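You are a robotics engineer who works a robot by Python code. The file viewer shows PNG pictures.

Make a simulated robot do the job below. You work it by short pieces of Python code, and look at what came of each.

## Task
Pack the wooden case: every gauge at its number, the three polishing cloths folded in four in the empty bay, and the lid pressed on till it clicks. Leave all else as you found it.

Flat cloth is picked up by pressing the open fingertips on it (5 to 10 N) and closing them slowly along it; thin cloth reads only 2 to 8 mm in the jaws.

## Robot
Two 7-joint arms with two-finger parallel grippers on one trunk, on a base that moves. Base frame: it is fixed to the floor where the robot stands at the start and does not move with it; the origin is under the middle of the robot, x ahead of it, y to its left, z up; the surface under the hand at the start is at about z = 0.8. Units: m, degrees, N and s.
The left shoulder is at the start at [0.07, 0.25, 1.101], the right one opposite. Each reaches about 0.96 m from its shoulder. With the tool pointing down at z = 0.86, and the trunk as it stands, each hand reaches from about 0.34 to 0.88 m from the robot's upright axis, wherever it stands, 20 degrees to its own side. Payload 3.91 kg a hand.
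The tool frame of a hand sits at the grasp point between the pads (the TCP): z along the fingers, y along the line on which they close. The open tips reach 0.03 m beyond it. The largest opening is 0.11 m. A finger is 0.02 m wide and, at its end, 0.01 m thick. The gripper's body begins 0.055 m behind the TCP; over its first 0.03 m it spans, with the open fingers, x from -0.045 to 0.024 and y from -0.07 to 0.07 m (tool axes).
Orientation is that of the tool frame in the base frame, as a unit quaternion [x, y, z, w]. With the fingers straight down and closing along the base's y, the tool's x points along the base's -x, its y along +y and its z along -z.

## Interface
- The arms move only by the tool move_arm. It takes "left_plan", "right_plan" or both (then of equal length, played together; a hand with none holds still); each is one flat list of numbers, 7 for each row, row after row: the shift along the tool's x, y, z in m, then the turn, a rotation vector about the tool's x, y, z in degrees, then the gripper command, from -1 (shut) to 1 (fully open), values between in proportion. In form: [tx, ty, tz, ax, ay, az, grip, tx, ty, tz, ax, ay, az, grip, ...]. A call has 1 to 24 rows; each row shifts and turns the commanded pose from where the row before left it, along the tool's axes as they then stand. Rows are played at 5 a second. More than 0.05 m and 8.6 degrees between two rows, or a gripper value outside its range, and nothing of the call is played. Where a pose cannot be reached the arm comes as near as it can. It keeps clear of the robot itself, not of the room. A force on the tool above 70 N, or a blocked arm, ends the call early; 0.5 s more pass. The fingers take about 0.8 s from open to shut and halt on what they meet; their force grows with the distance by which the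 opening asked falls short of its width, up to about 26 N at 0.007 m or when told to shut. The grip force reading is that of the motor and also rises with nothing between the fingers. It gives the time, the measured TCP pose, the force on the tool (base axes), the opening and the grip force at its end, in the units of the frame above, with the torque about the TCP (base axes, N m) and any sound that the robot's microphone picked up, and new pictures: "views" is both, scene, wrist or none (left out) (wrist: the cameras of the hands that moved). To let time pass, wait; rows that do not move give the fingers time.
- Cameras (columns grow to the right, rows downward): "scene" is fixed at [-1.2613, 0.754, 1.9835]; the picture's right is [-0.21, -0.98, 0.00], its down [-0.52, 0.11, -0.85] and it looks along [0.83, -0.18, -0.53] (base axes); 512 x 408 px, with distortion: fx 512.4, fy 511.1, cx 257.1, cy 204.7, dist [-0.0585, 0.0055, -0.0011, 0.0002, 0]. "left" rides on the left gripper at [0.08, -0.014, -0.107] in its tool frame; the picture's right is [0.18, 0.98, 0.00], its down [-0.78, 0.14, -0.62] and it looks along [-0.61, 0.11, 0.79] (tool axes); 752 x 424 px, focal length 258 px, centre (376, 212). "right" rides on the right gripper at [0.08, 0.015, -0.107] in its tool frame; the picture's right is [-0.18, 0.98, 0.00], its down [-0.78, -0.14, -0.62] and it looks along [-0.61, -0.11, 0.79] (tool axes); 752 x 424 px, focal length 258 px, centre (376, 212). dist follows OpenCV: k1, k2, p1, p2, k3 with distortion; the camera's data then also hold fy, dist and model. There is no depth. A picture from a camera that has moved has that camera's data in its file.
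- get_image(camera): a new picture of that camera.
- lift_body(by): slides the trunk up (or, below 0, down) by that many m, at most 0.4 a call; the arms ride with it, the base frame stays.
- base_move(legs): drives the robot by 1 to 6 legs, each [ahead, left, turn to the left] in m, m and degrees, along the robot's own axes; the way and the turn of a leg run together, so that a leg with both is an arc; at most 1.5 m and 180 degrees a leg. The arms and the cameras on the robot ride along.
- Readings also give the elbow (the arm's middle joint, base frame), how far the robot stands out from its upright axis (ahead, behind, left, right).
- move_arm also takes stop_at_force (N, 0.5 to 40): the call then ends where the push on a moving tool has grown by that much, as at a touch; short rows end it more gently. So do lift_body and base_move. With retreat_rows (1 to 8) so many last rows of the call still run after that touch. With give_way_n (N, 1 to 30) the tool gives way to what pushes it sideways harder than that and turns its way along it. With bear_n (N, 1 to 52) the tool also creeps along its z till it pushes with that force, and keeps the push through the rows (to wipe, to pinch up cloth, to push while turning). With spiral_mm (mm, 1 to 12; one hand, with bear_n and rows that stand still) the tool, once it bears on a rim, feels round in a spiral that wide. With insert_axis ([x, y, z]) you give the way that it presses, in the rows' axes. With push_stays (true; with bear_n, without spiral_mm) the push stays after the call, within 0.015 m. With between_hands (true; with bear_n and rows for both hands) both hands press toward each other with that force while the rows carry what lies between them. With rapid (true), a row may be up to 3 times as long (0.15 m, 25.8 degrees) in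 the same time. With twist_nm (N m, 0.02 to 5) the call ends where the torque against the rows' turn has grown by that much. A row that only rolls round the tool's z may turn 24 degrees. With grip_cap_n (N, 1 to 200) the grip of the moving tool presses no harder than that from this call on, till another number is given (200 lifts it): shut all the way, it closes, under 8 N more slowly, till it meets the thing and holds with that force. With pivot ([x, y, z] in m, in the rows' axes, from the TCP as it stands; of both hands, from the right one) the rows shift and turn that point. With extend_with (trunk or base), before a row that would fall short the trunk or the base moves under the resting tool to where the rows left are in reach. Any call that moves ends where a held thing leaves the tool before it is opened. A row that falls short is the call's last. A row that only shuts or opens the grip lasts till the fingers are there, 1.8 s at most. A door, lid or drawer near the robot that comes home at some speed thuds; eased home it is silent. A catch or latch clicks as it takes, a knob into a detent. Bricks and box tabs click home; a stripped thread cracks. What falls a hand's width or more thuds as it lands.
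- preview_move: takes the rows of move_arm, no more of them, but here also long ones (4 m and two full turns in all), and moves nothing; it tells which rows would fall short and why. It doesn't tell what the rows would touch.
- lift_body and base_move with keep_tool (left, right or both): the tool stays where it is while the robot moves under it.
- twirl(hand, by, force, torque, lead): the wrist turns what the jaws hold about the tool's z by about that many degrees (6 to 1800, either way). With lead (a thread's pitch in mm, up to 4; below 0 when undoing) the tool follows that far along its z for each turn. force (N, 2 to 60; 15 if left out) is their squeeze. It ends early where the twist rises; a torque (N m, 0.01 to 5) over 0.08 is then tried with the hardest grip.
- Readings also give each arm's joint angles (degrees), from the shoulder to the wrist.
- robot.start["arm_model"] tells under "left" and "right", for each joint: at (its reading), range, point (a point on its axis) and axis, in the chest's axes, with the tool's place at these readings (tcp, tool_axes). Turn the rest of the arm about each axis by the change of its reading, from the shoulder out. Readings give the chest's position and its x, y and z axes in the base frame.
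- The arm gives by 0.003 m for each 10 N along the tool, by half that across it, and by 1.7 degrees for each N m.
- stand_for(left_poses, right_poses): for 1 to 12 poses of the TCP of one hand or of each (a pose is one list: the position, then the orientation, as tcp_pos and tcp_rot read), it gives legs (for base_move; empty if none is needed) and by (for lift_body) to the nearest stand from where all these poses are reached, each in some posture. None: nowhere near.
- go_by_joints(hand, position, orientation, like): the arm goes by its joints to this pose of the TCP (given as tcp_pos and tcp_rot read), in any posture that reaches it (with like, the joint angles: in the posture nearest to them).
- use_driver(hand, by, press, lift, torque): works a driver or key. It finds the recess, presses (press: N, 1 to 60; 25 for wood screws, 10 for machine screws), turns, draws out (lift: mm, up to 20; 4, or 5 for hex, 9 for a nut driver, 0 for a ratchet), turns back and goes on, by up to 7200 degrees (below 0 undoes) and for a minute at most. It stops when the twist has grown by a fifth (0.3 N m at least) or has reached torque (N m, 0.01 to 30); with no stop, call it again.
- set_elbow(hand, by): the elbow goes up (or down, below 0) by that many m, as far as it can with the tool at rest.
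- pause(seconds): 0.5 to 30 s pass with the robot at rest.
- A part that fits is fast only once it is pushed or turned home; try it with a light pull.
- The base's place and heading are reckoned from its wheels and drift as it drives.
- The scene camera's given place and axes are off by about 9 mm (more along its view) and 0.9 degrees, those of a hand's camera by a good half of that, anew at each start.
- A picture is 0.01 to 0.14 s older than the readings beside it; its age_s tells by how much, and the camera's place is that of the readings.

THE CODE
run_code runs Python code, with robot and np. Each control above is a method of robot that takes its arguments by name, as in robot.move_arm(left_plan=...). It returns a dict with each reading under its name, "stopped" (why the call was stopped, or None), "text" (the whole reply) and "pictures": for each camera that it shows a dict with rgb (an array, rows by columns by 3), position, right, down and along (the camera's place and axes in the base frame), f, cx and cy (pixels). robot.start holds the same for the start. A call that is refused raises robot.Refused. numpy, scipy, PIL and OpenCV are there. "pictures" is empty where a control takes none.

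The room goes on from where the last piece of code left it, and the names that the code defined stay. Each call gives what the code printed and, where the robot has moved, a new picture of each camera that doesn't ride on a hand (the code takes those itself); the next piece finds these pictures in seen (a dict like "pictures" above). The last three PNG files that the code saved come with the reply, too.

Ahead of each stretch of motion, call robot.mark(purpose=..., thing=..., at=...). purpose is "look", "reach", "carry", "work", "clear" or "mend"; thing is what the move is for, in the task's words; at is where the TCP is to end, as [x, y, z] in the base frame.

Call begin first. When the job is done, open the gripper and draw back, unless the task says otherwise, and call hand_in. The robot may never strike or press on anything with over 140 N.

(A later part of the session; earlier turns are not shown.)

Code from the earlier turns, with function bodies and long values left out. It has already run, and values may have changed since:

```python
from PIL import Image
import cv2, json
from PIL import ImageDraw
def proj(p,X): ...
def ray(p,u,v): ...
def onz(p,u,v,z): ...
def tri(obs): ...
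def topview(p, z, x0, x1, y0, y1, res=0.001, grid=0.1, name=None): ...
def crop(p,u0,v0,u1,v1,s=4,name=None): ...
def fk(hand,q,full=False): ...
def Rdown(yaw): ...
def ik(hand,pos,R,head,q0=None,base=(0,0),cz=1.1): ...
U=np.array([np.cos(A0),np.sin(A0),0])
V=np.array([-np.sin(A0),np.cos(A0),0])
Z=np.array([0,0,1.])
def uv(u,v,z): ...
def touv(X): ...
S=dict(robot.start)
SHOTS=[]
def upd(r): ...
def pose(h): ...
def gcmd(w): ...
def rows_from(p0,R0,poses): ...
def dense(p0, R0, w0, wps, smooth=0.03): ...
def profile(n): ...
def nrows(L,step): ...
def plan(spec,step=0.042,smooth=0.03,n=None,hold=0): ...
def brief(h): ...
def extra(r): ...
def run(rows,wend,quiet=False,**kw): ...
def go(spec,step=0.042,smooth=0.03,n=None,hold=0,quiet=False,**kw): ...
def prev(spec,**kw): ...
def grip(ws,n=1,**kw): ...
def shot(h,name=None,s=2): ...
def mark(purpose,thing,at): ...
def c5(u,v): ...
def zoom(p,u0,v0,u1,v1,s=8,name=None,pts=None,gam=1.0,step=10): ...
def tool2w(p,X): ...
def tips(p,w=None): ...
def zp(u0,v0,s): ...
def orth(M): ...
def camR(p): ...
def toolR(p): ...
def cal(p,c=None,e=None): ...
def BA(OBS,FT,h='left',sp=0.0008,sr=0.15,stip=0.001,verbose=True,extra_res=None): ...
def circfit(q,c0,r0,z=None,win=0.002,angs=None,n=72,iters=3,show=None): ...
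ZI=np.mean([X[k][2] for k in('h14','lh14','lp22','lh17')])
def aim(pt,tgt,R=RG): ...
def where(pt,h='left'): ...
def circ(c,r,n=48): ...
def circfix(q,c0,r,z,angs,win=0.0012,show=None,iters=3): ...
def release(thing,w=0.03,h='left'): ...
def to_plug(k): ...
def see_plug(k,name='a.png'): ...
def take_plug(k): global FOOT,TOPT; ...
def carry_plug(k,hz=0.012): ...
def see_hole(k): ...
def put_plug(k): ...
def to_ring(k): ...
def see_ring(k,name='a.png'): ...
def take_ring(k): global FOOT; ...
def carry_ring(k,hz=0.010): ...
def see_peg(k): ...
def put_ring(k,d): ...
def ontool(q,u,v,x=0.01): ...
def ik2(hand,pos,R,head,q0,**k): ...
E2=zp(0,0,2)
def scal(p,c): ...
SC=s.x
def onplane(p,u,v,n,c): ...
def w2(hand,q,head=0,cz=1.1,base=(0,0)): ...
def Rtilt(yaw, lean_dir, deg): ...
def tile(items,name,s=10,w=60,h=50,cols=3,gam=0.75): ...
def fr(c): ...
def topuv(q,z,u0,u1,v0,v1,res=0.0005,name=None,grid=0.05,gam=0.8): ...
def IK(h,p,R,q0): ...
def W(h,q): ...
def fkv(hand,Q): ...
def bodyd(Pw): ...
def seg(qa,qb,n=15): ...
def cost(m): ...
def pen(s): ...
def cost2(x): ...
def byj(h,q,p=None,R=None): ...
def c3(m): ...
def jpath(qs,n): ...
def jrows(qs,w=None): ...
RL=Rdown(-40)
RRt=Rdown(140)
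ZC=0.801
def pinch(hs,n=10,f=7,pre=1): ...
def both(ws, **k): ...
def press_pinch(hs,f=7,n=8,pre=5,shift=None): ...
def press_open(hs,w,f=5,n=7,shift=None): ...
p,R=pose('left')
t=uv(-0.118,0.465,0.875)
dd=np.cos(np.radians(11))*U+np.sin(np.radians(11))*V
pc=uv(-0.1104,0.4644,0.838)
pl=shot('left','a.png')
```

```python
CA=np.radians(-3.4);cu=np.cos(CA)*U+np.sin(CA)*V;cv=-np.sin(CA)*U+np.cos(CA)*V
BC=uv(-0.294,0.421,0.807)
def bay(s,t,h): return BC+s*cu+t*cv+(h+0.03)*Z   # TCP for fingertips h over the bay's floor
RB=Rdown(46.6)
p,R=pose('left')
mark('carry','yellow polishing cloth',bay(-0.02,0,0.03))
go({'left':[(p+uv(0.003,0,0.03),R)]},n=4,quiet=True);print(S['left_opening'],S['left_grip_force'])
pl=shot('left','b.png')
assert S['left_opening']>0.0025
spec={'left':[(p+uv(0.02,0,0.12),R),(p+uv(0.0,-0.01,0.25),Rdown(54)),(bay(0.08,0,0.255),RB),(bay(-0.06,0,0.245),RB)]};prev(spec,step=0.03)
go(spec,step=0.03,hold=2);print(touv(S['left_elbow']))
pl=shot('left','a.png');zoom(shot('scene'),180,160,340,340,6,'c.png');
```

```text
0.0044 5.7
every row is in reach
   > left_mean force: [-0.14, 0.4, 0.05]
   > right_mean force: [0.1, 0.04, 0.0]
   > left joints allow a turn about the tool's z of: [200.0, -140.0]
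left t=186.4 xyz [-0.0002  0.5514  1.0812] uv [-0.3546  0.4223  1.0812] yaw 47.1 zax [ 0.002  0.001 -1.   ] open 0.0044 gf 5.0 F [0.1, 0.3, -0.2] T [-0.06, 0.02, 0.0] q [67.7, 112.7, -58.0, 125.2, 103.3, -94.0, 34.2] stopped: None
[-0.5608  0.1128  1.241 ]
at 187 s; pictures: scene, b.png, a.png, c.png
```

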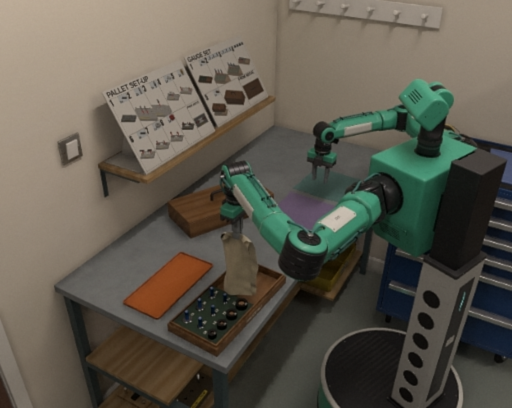

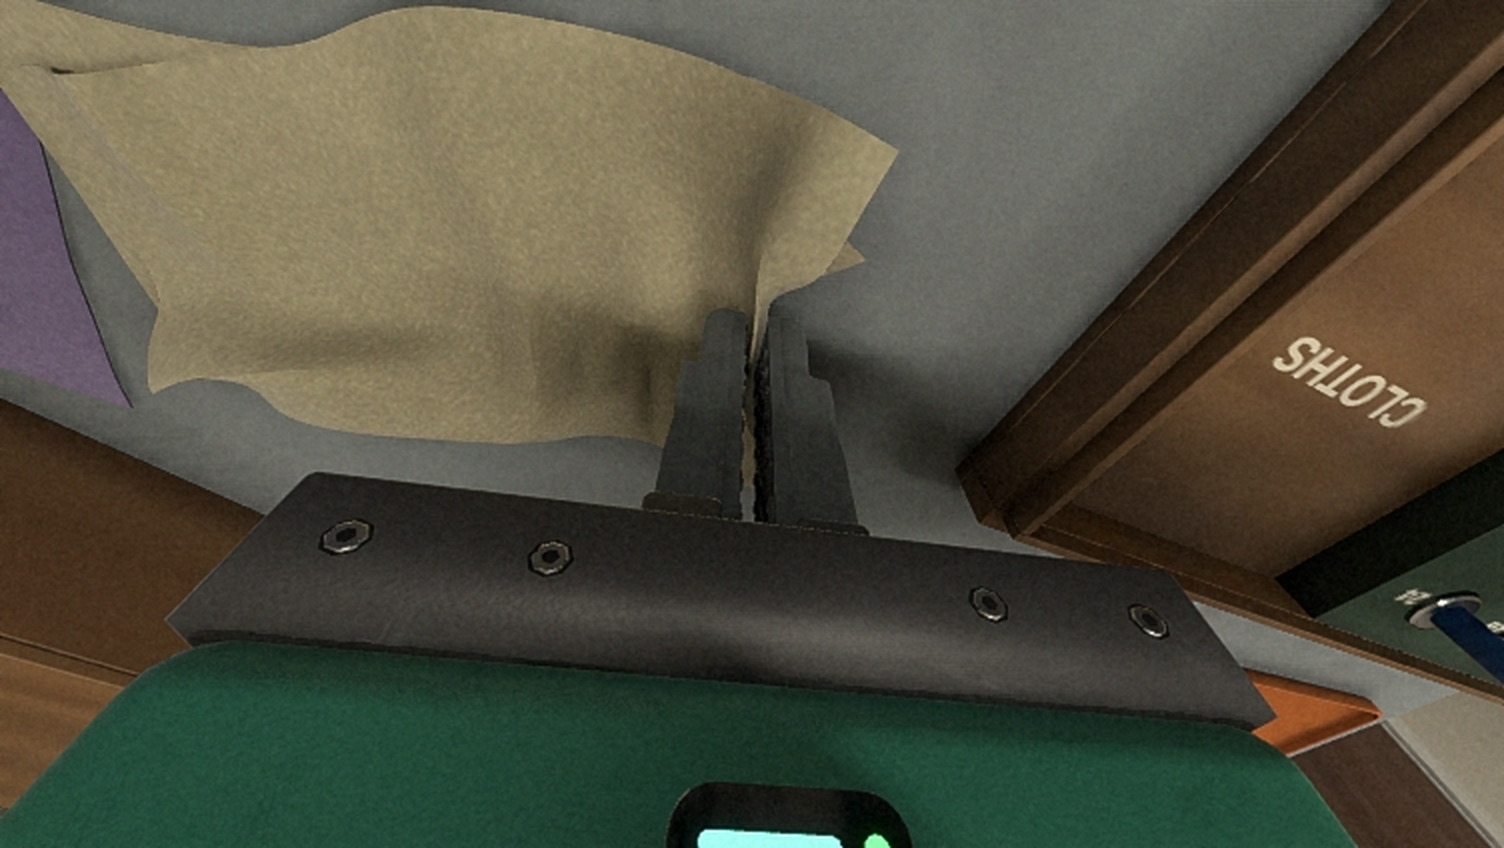

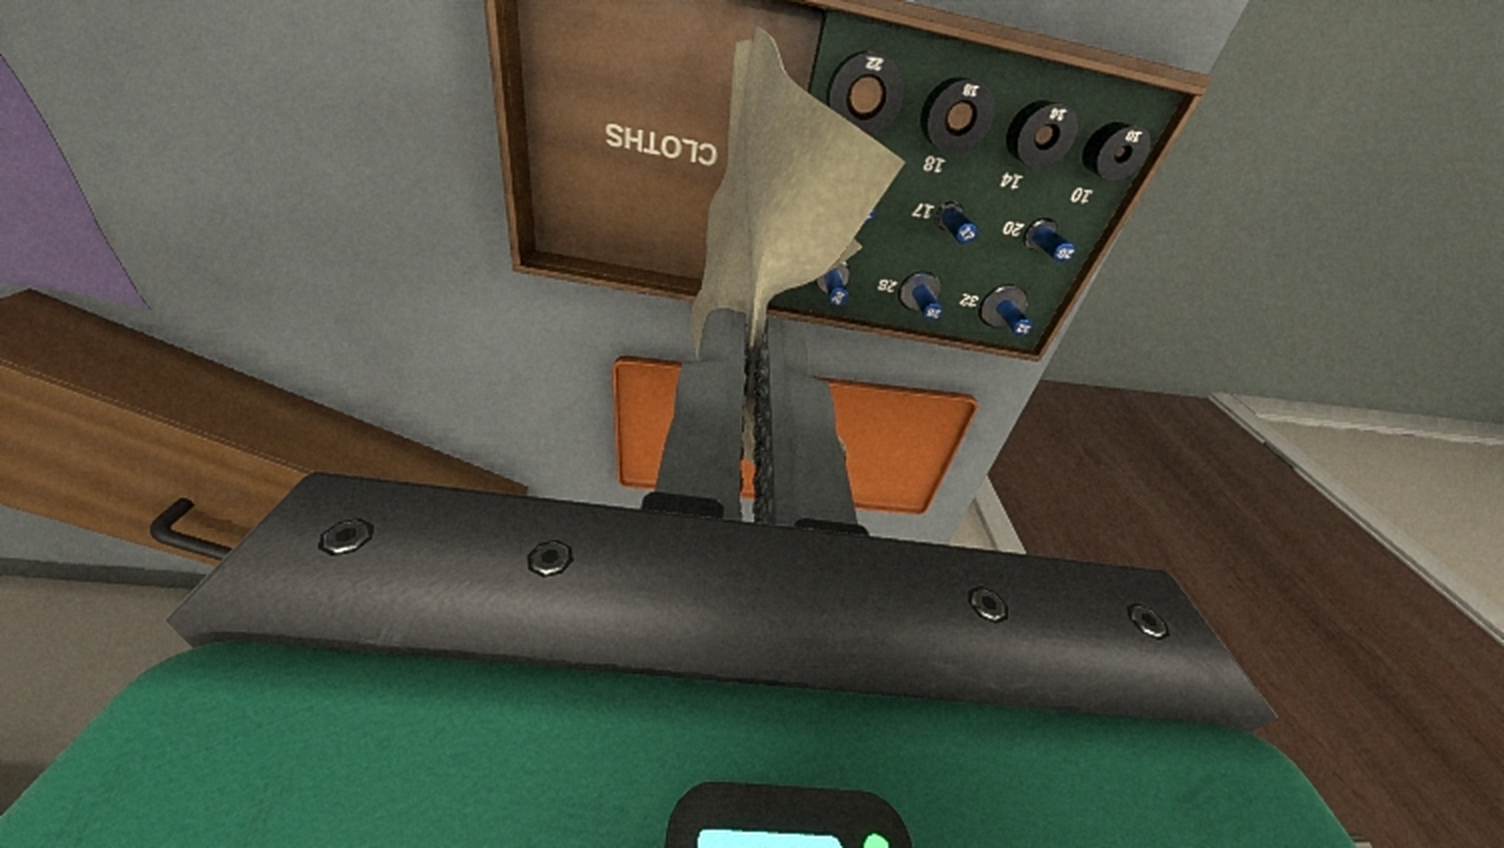

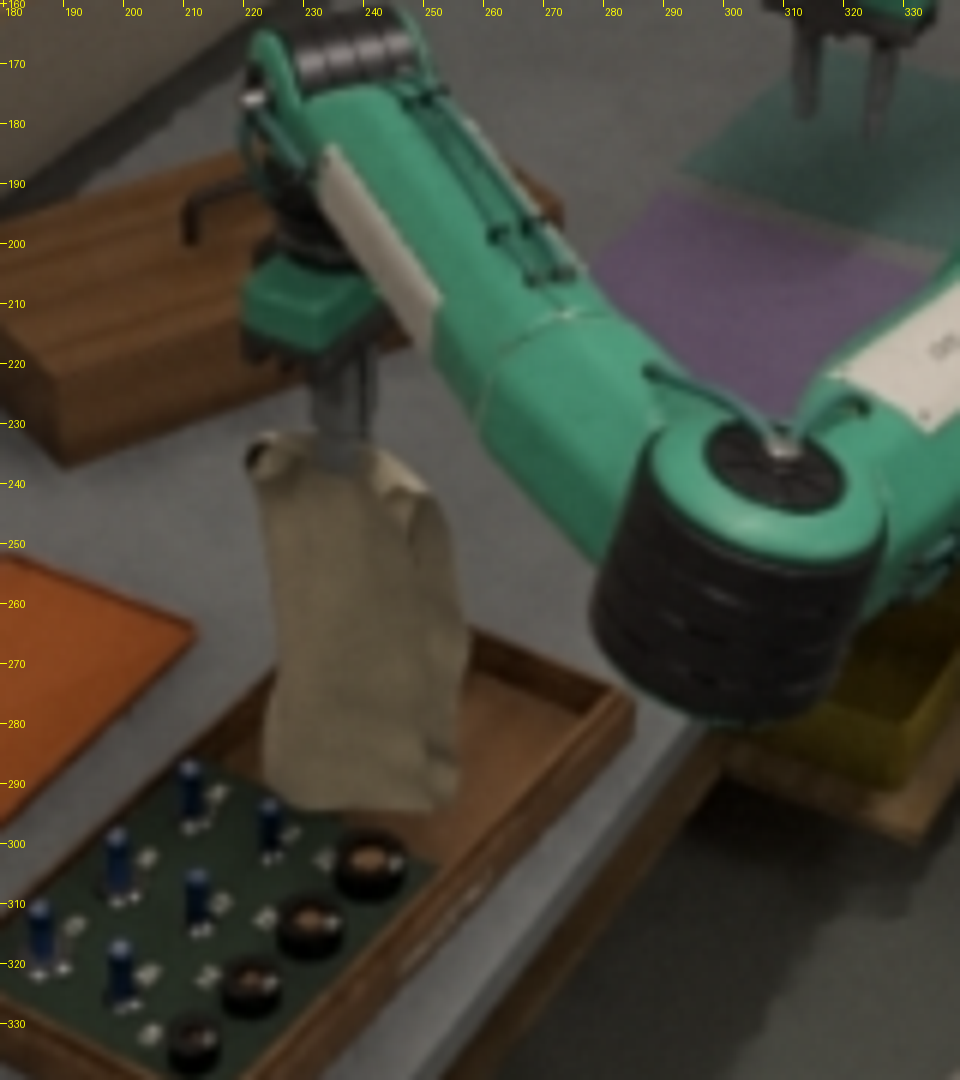

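```python
def tobay(Xw): d=np.array(Xw)-BC;return np.array([d@cu,d@cv,d[2]])
sc=scal(SHOTS[-1],SC);b=zp(180,160,6);q=cal(pl)
print('tips',tobay(pose('left')[0])-[0,0,0.03])
for xy in[(455,808),(300,806),(266,762),(468,650),(425,487),(250,450)]: print(xy,tobay(onplane(sc,*b(*xy),cu,BC@cu-0.05)))
print('tail corner',[(tobay(x),er) for x,er in[tri([(sc,*b(455,808)),(q,*E2(736,42))])]])
print('inner BR',tobay(onz(q,*E2(520,266),0.837)),'inner BL',tobay(onz(q,*E2(1034,352),0.837)),'inner FL',tobay(onz(q,*E2(1192,93),0.837)),'felt F',tobay(onz(q,*E2(826,12),ZI)))
```

```text
tips [-0.0606 -0.0023  0.2442]
(455, 808) [-0.05   -0.0673  0.037 ]
(300, 806) [-0.05    0.0356 -0.0135]
(266, 762) [-0.05    0.0585  0.0082]
(468, 650) [-0.05   -0.0736  0.15  ]
(425, 487) [-0.05   -0.0462  0.2439]
(250, 450) [-0.05    0.0632  0.2231]
tail corner [(array([-0.041 , -0.062 ,  0.0274]), [np.float64(0.0002784222534203733), np.float64(0.00027842225342018063)])]
inner BR [0.0845 0.0855 0.03  ] inner BL [-0.2951  0.0843  0.03  ] inner FL [-0.2968 -0.0858  0.03  ] felt F [-0.0858 -0.0833  0.0219]
at 187 s; pictures: none, as the robot has not moved
```

```python
mark('work','yellow polishing cloth',bay(-0.03,0,0.035))
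spec={'left':[(bay(-0.074,0.003,0.241),RB),(bay(-0.046,0.003,0.215),RB),(bay(0.0,0.003,0.175),RB),(bay(0.04,0.003,0.135),RB),(bay(0.052,0.003,0.118),RB)]}
go(spec,step=0.014,smooth=0.008,hold=1);print(touv(S['left_elbow']))
pl=shot('left','a.png');zoom(shot('scene'),180,160,340,340,6,'c.png');
```

```text
> left joints allow a turn about the tool's z of: [220.0, -110.0]
left t=190.5 xyz [0.0856 0.4779 0.9551] uv [-0.2416  0.4211  0.9551] yaw 46.3 zax [ 0.002  0.001 -1.   ] open 0.0044 gf 5.7 F [-0.1, 0.3, 0.2] T [-0.05, -0.02, 0.01] q [57.5, 97.5, -66.0, 134.2, 86.8, -81.1, 55.8] stopped: None
[-0.5462  0.214   1.204 ]
at 191 s; pictures: scene, a.png, c.png
```

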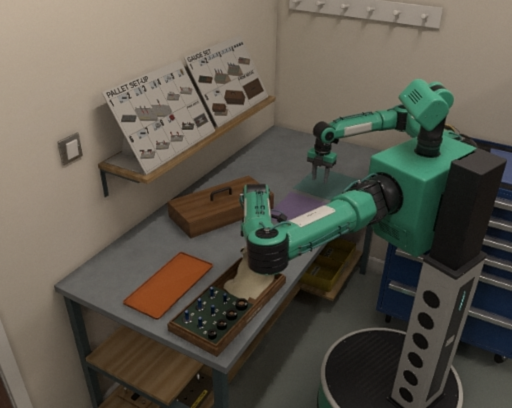

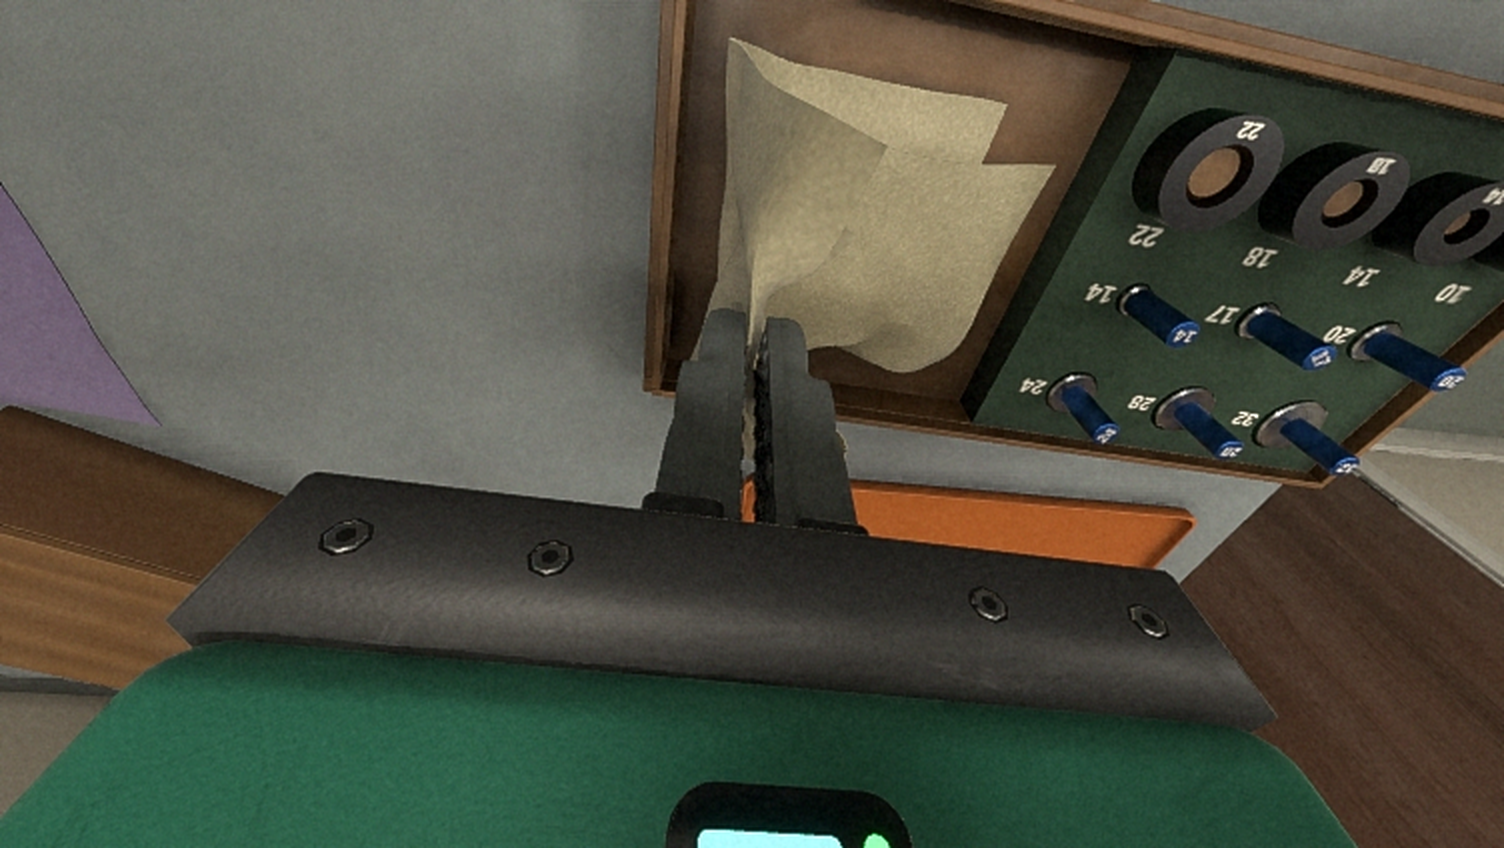

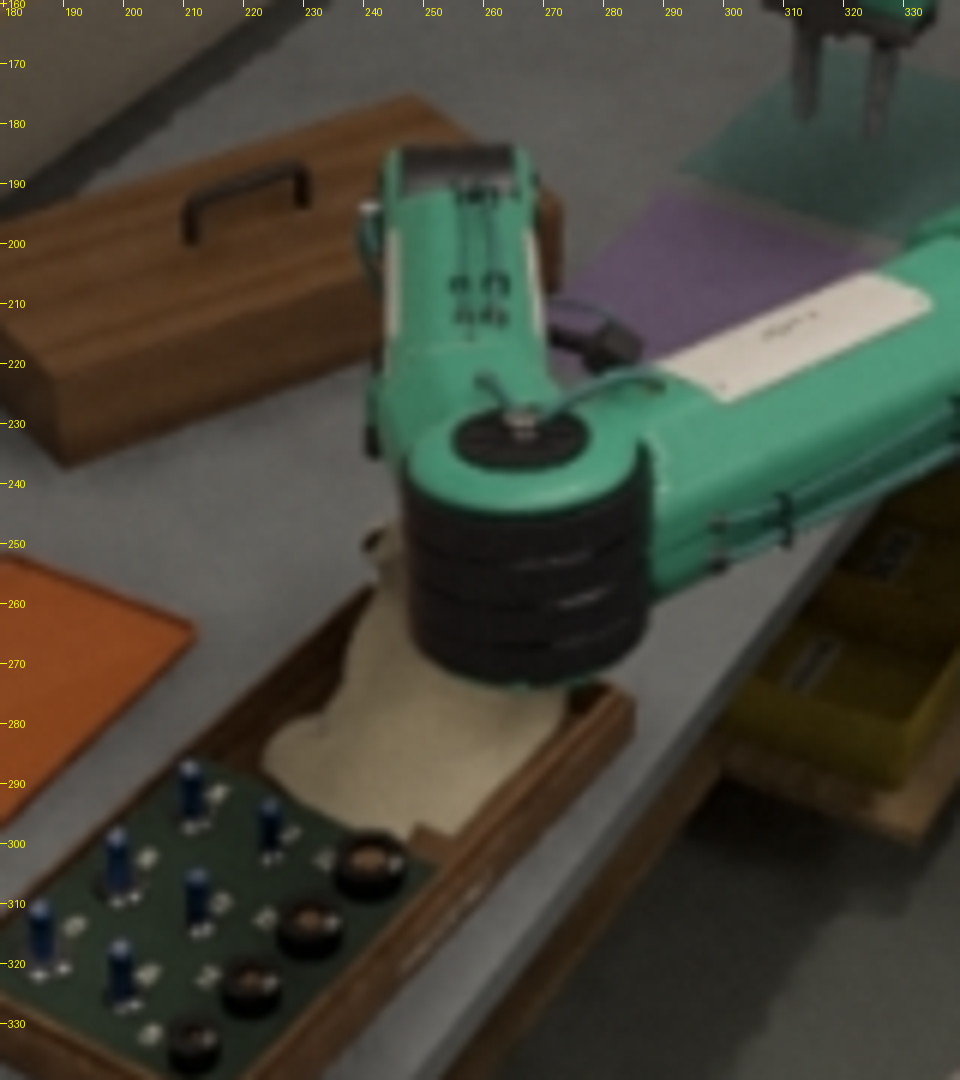

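```python
def topbay(q,h=0.003,name=None,res=0.0003,s0=-0.13,s1=0.11,t0=-0.11,t1=0.11,grid=0.02):
    A,B=np.meshgrid(np.arange(s0,s1,res),np.arange(t1,t0,-res))
    px=proj(q,BC+A.reshape(-1,1)*cu+B.reshape(-1,1)*cv+h*Z).astype(np.float32)
    img=cv2.remap(q['rgb'],px[:,0].reshape(A.shape),px[:,1].reshape(A.shape),cv2.INTER_CUBIC)
    im=Image.fromarray((255*(img/255.)**0.8).astype(np.uint8));d=ImageDraw.Draw(im)
    for gu in np.arange(np.ceil(s0/grid)*grid,s1,grid):
        d.text(((gu-s0)/res+2,2),'%.2f'%gu,fill=(255,255,0))
        for gv in np.arange(np.ceil(t0/grid)*grid,t1,grid):
            x=(gu-s0)/res;y=(t1-gv)/res;d.line([x-2,y,x+2,y],fill=(255,0,0));d.line([x,y-2,x,y+2],fill=(255,0,0))
    for gv in np.arange(np.ceil(t0/grid)*grid,t1,grid): d.text((2,(t1-gv)/res-10),'%.2f'%gv,fill=(255,255,0))
    if name: im.save(name)
    return im
q=cal(pl);print([tobay(onz(q,*E2(*xy),0.809)) for xy in[(1007,104),(1056,165),(960,340)]])
topbay(q,name='b.png')
spec={'left':[(bay(0.042,0.003,0.10),RB),(bay(0.012,0.003,0.08),RB),(bay(-0.016,0.003,0.055),RB),(bay(-0.03,0.003,0.038),RB)]}
go(spec,step=0.012,smooth=0.008,hold=1)
pl=shot('left','a.png');zoom(shot('scene'),190,220,310,340,8,'c.png');
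```

```text
[array([-0.0427, -0.0585,  0.002 ]), array([-0.0743, -0.0409,  0.002 ]), array([-0.0686,  0.0469,  0.002 ])]
   > left joints allow a turn about the tool's z of: [210.0, -130.0]
left t=193.2 xyz [0.0253 0.5344 0.8756] uv [-0.3241  0.4256  0.8756] yaw 46.7 zax [ 0.001 -0.002 -1.   ] open 0.0044 gf 5.3 F [-0.2, 0.5, -0.2] T [-0.08, -0.04, 0.0] q [52.6, 103.8, -78.9, 126.2, 81.4, -64.4, 43.5] stopped: None
at 193 s; pictures: scene, b.png, a.png, c.png
```

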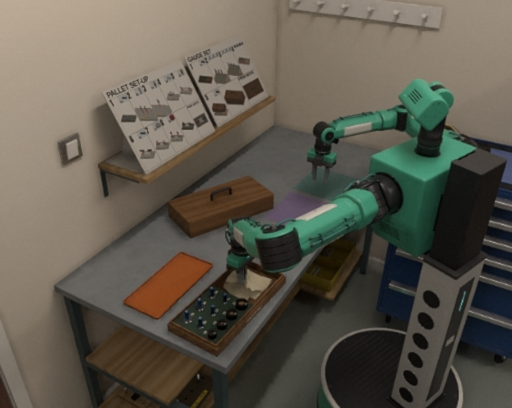

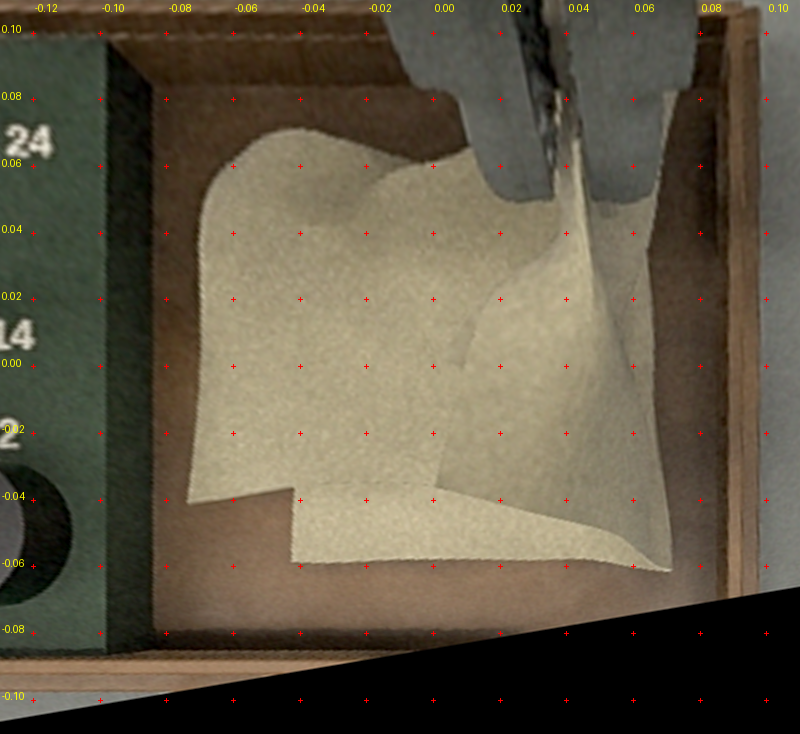

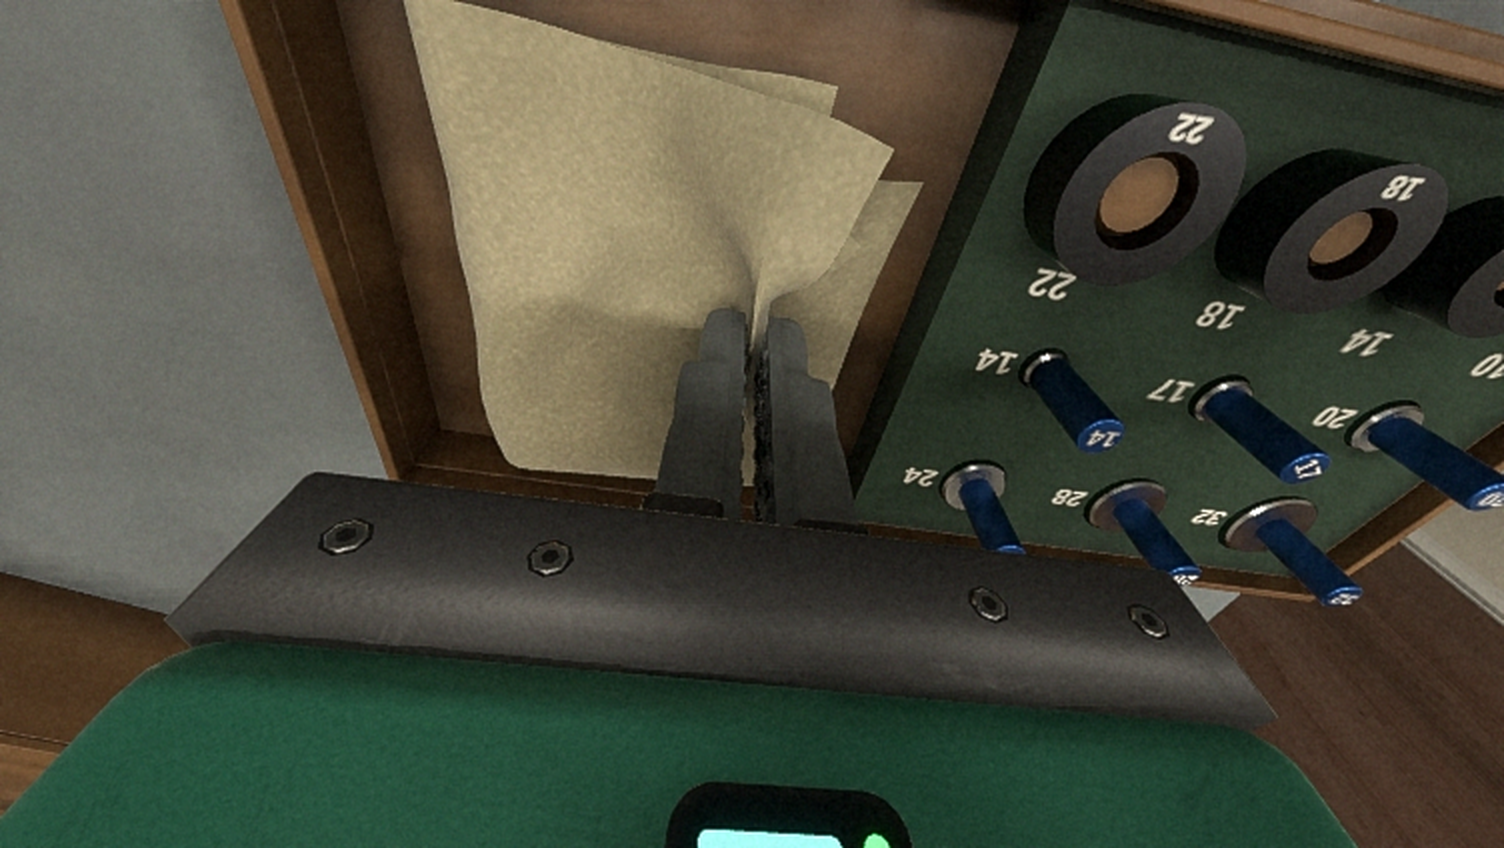

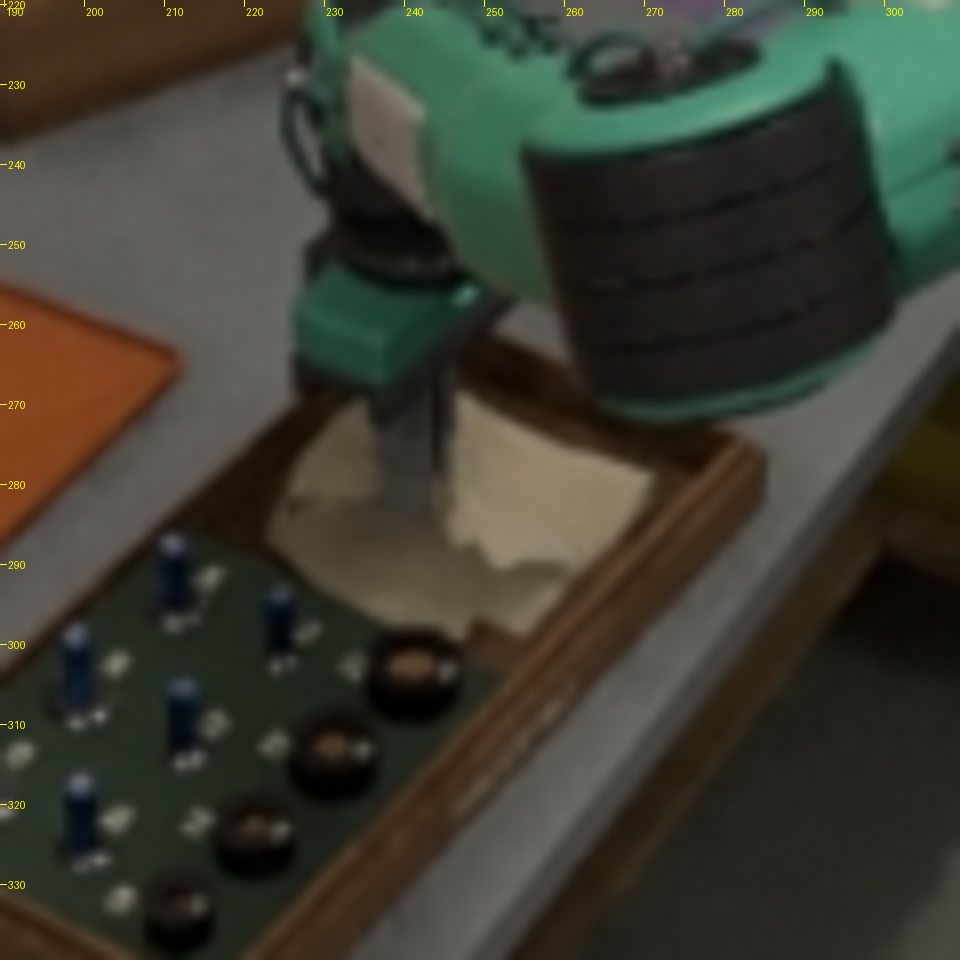

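```python
mark('clear','yellow polishing cloth',bay(0,0,0.11))
go({'left':[(bay(-0.034,0.003,0.036),RB,0.045)]},n=3,quiet=True)
go({'left':[(bay(-0.034,0.003,0.08),RB),(bay(0.0,0.003,0.12),RB)]},step=0.035,hold=1)
pl=shot('left','a.png');topbay(cal(pl),0.01,name='b.png');zoom(shot('scene'),190,220,310,340,8,'c.png');
```

```text
> left joints allow a turn about the tool's z of: [210.0, -120.0]
left t=195.3 xyz [0.0469 0.5134 0.9571] uv [-0.2941  0.4234  0.9571] yaw 46.7 zax [ 0.  0. -1.] open 0.0446 gf 0.0 F [-0.1, 0.6, -0.1] T [-0.1, -0.01, -0.01] q [56.6, 105.1, -67.8, 131.2, 89.3, -76.7, 46.2] stopped: None
at 195 s; pictures: scene, a.png, b.png, c.png
```

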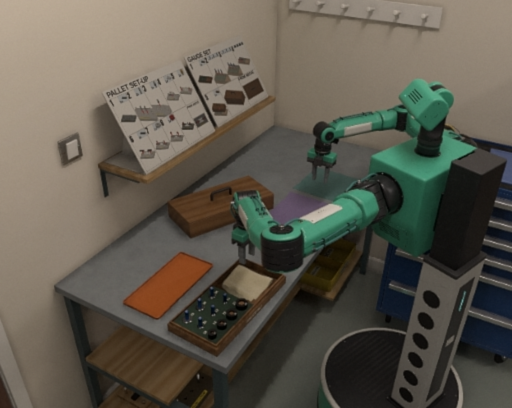

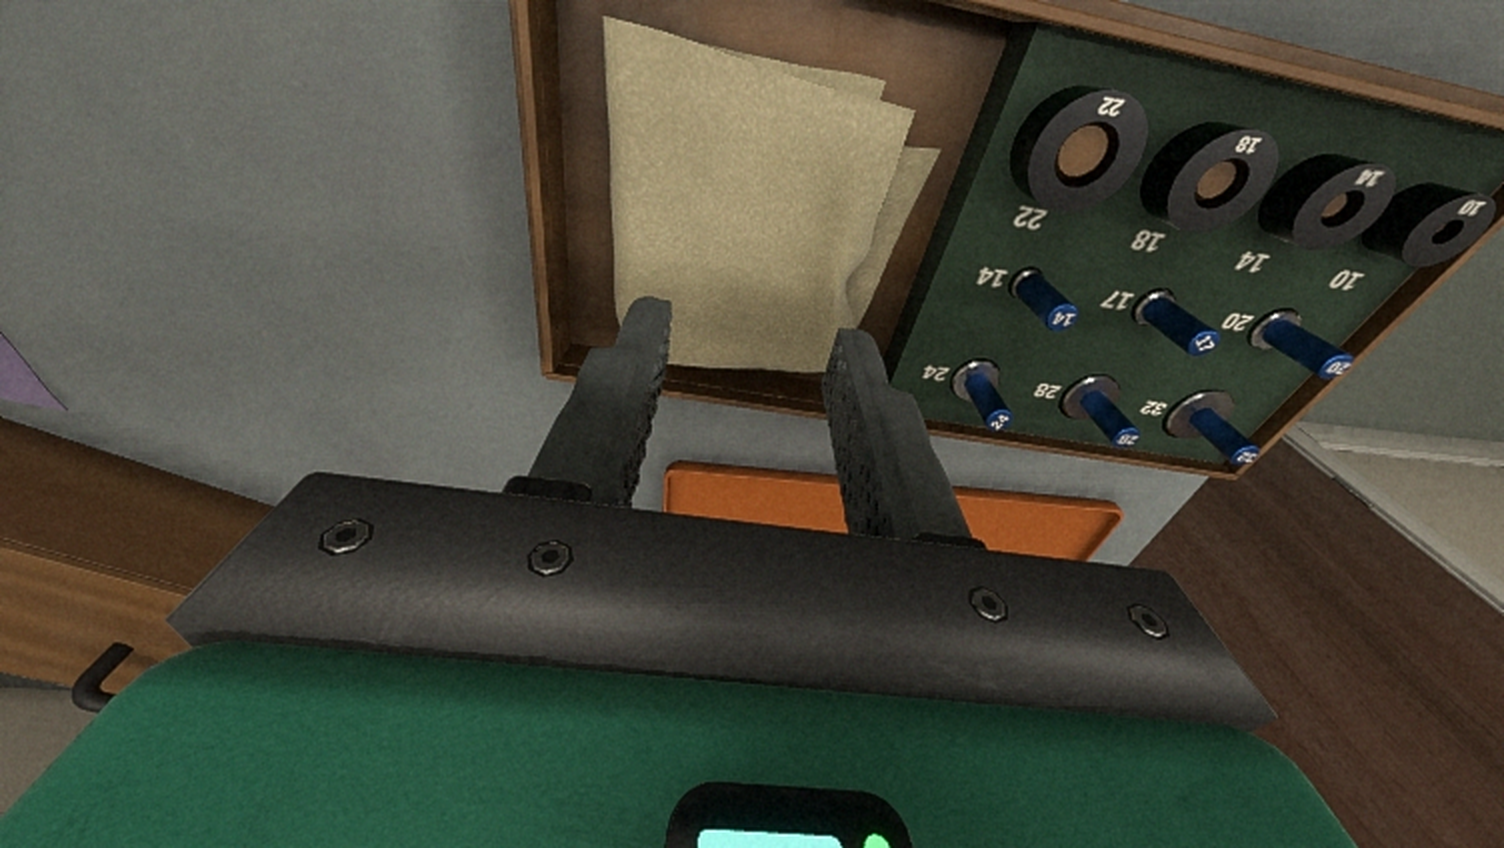

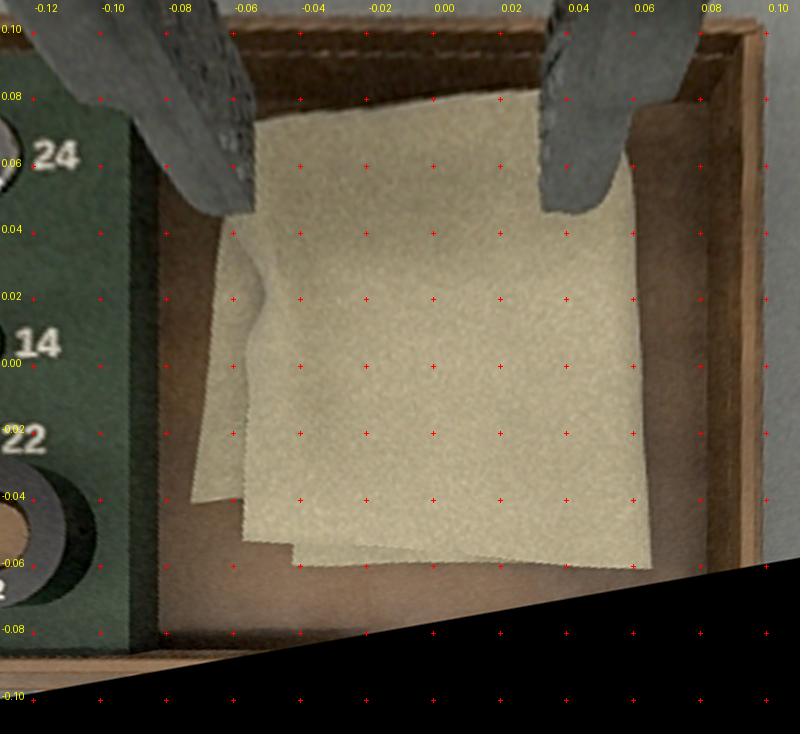

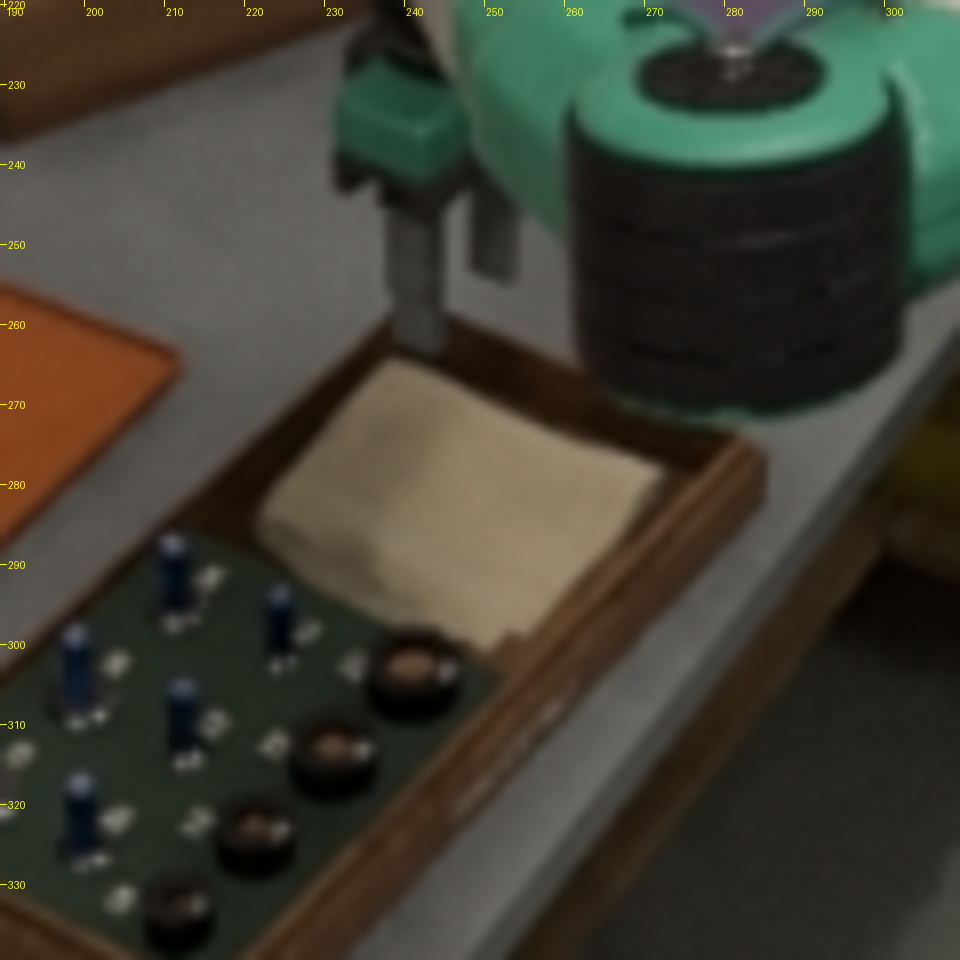

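```python
sc=scal(SHOTS[-1],SC);b=zp(190,220,8);q=cal(pl)
print('near right corner',[(tobay(x),er) for x,er in[tri([(sc,*b(668,468)),(q,*E2(603,17))])]])
for xy in[(395,358),(258,515)]:
    print([tobay(onplane(sc,*b(*xy),cv,BC@cv+t)).round(3) for t in(0.05,0.06,0.07)])
print([tobay(onplane(q,*E2(690,366),cv,BC@cv+t)).round(3) for t in(0.05,0.06,0.07)])
pr_=shot('right');qr=cal(pr_)
print([touv(onz(qr,*E2(*xy),ZC)) for xy in[(384,155),(940,61),(328,78)]])
topuv(qr,ZC,0.05,0.45,0.28,0.68,0.0005,'a.png');
```

```text
near right corner [(array([ 0.0644, -0.0627,  0.0211]), [np.float64(0.002567924677559324), np.float64(0.002567924677559498)])]
[array([0.028, 0.05 , 0.056]), array([0.043, 0.06 , 0.041]), array([0.057, 0.07 , 0.027])]
[array([-0.072,  0.05 ,  0.041]), array([-0.059,  0.06 ,  0.026]), array([-0.046,  0.07 ,  0.011])]
[array([0.018, 0.05 , 0.061]), array([0.018, 0.06 , 0.045]), array([0.019, 0.07 , 0.03 ])]
[array([0.3617, 0.5789, 0.801 ]), array([0.3539, 0.3302, 0.801 ]), array([0.3925, 0.5844, 0.801 ])]
at 195 s; pictures: a.png
```

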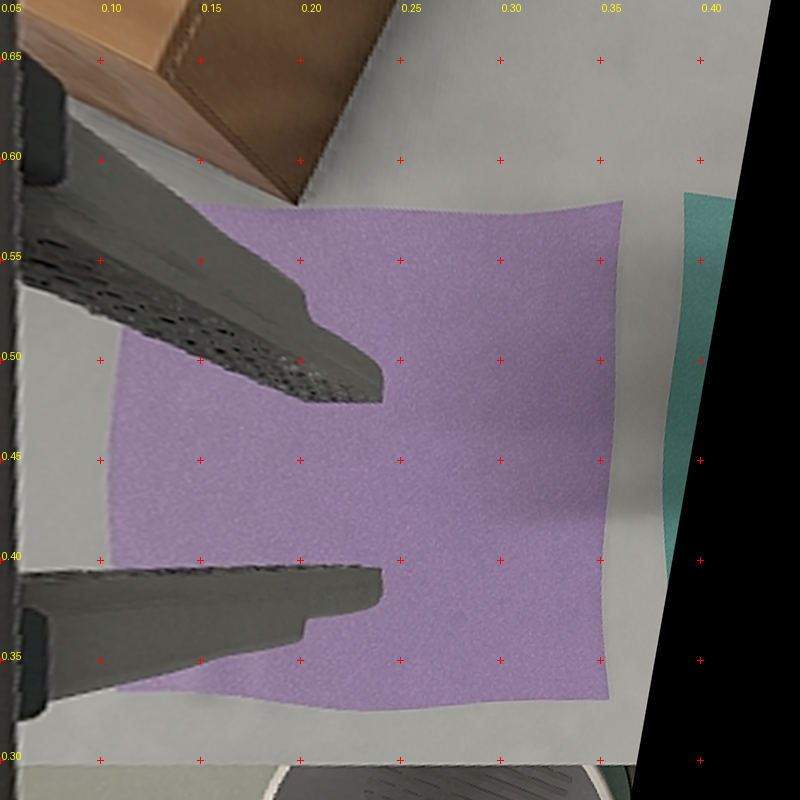

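```python
tl=uv(0.128,0.354,0.90);tr=uv(0.334,0.345,0.90)
mark('reach','purple polishing cloth',tl-[0,0,0.068])
spec={'left':[(uv(-0.12,0.42,0.95),Rdown(15),0.04),(uv(0.08,0.37,0.93),Rdown(-35),0.036),(tl,RL,0.036)],'right':[(tr,RRt,0.036)]};prev(spec)
go(spec,hold=1);print(touv(S['left_elbow']),touv(S['right_elbow']))
def look2(u0,u1,v0=0.28,v1=0.64,z=ZC,res=0.0005):
    pl=shot('left','a.png');pr=shot('right','b.png');w=int((u1-u0)/res)
    im=Image.new('RGB',(2*w,int((v1-v0)/res)));im.paste(topuv(cal(pl),z,u0,u1,v0,v1,res),(0,0));im.paste(topuv(cal(pr),z,u0,u1,v0,v1,res),(w,0));im.save('c.png')
    return cal(pl),cal(pr)
ql,qr=look2(0.04,0.42)
```

```text
every row is in reach
   > left joints allow a turn about the tool's z of: [190.0, -160.0]
   > right joints allow a turn about the tool's z of: [210.0, -140.0]
left t=199.5 xyz [0.3247 0.1884 0.8976] uv [0.1276 0.353  0.8976] yaw -40.2 zax [-0.004  0.008 -1.   ] open 0.0356 gf 0.1 F [0.1, 0.3, 0.2] T [-0.05, 0.01, 0.0] q [64.7, 30.8, -78.6, 123.3, 70.4, -100.3, 20.1] stopped: None
right t=199.5 xyz [0.4788 0.0492 0.8999] uv [0.3352 0.3455 0.8999] yaw 140.4 zax [ 0.001  0.004 -1.   ] open 0.0372 gf 0.1 F [-0.1, 0.2, -0.2] T [-0.03, -0.01, 0.01] q [81.9, 37.6, -94.5, 115.3, 79.8, -84.0, -33.6] stopped: None
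[-0.222   0.4574  1.0329] [0.6306 0.1231 1.1331]
at 200 s; pictures: scene, a.png, b.png, c.png
```

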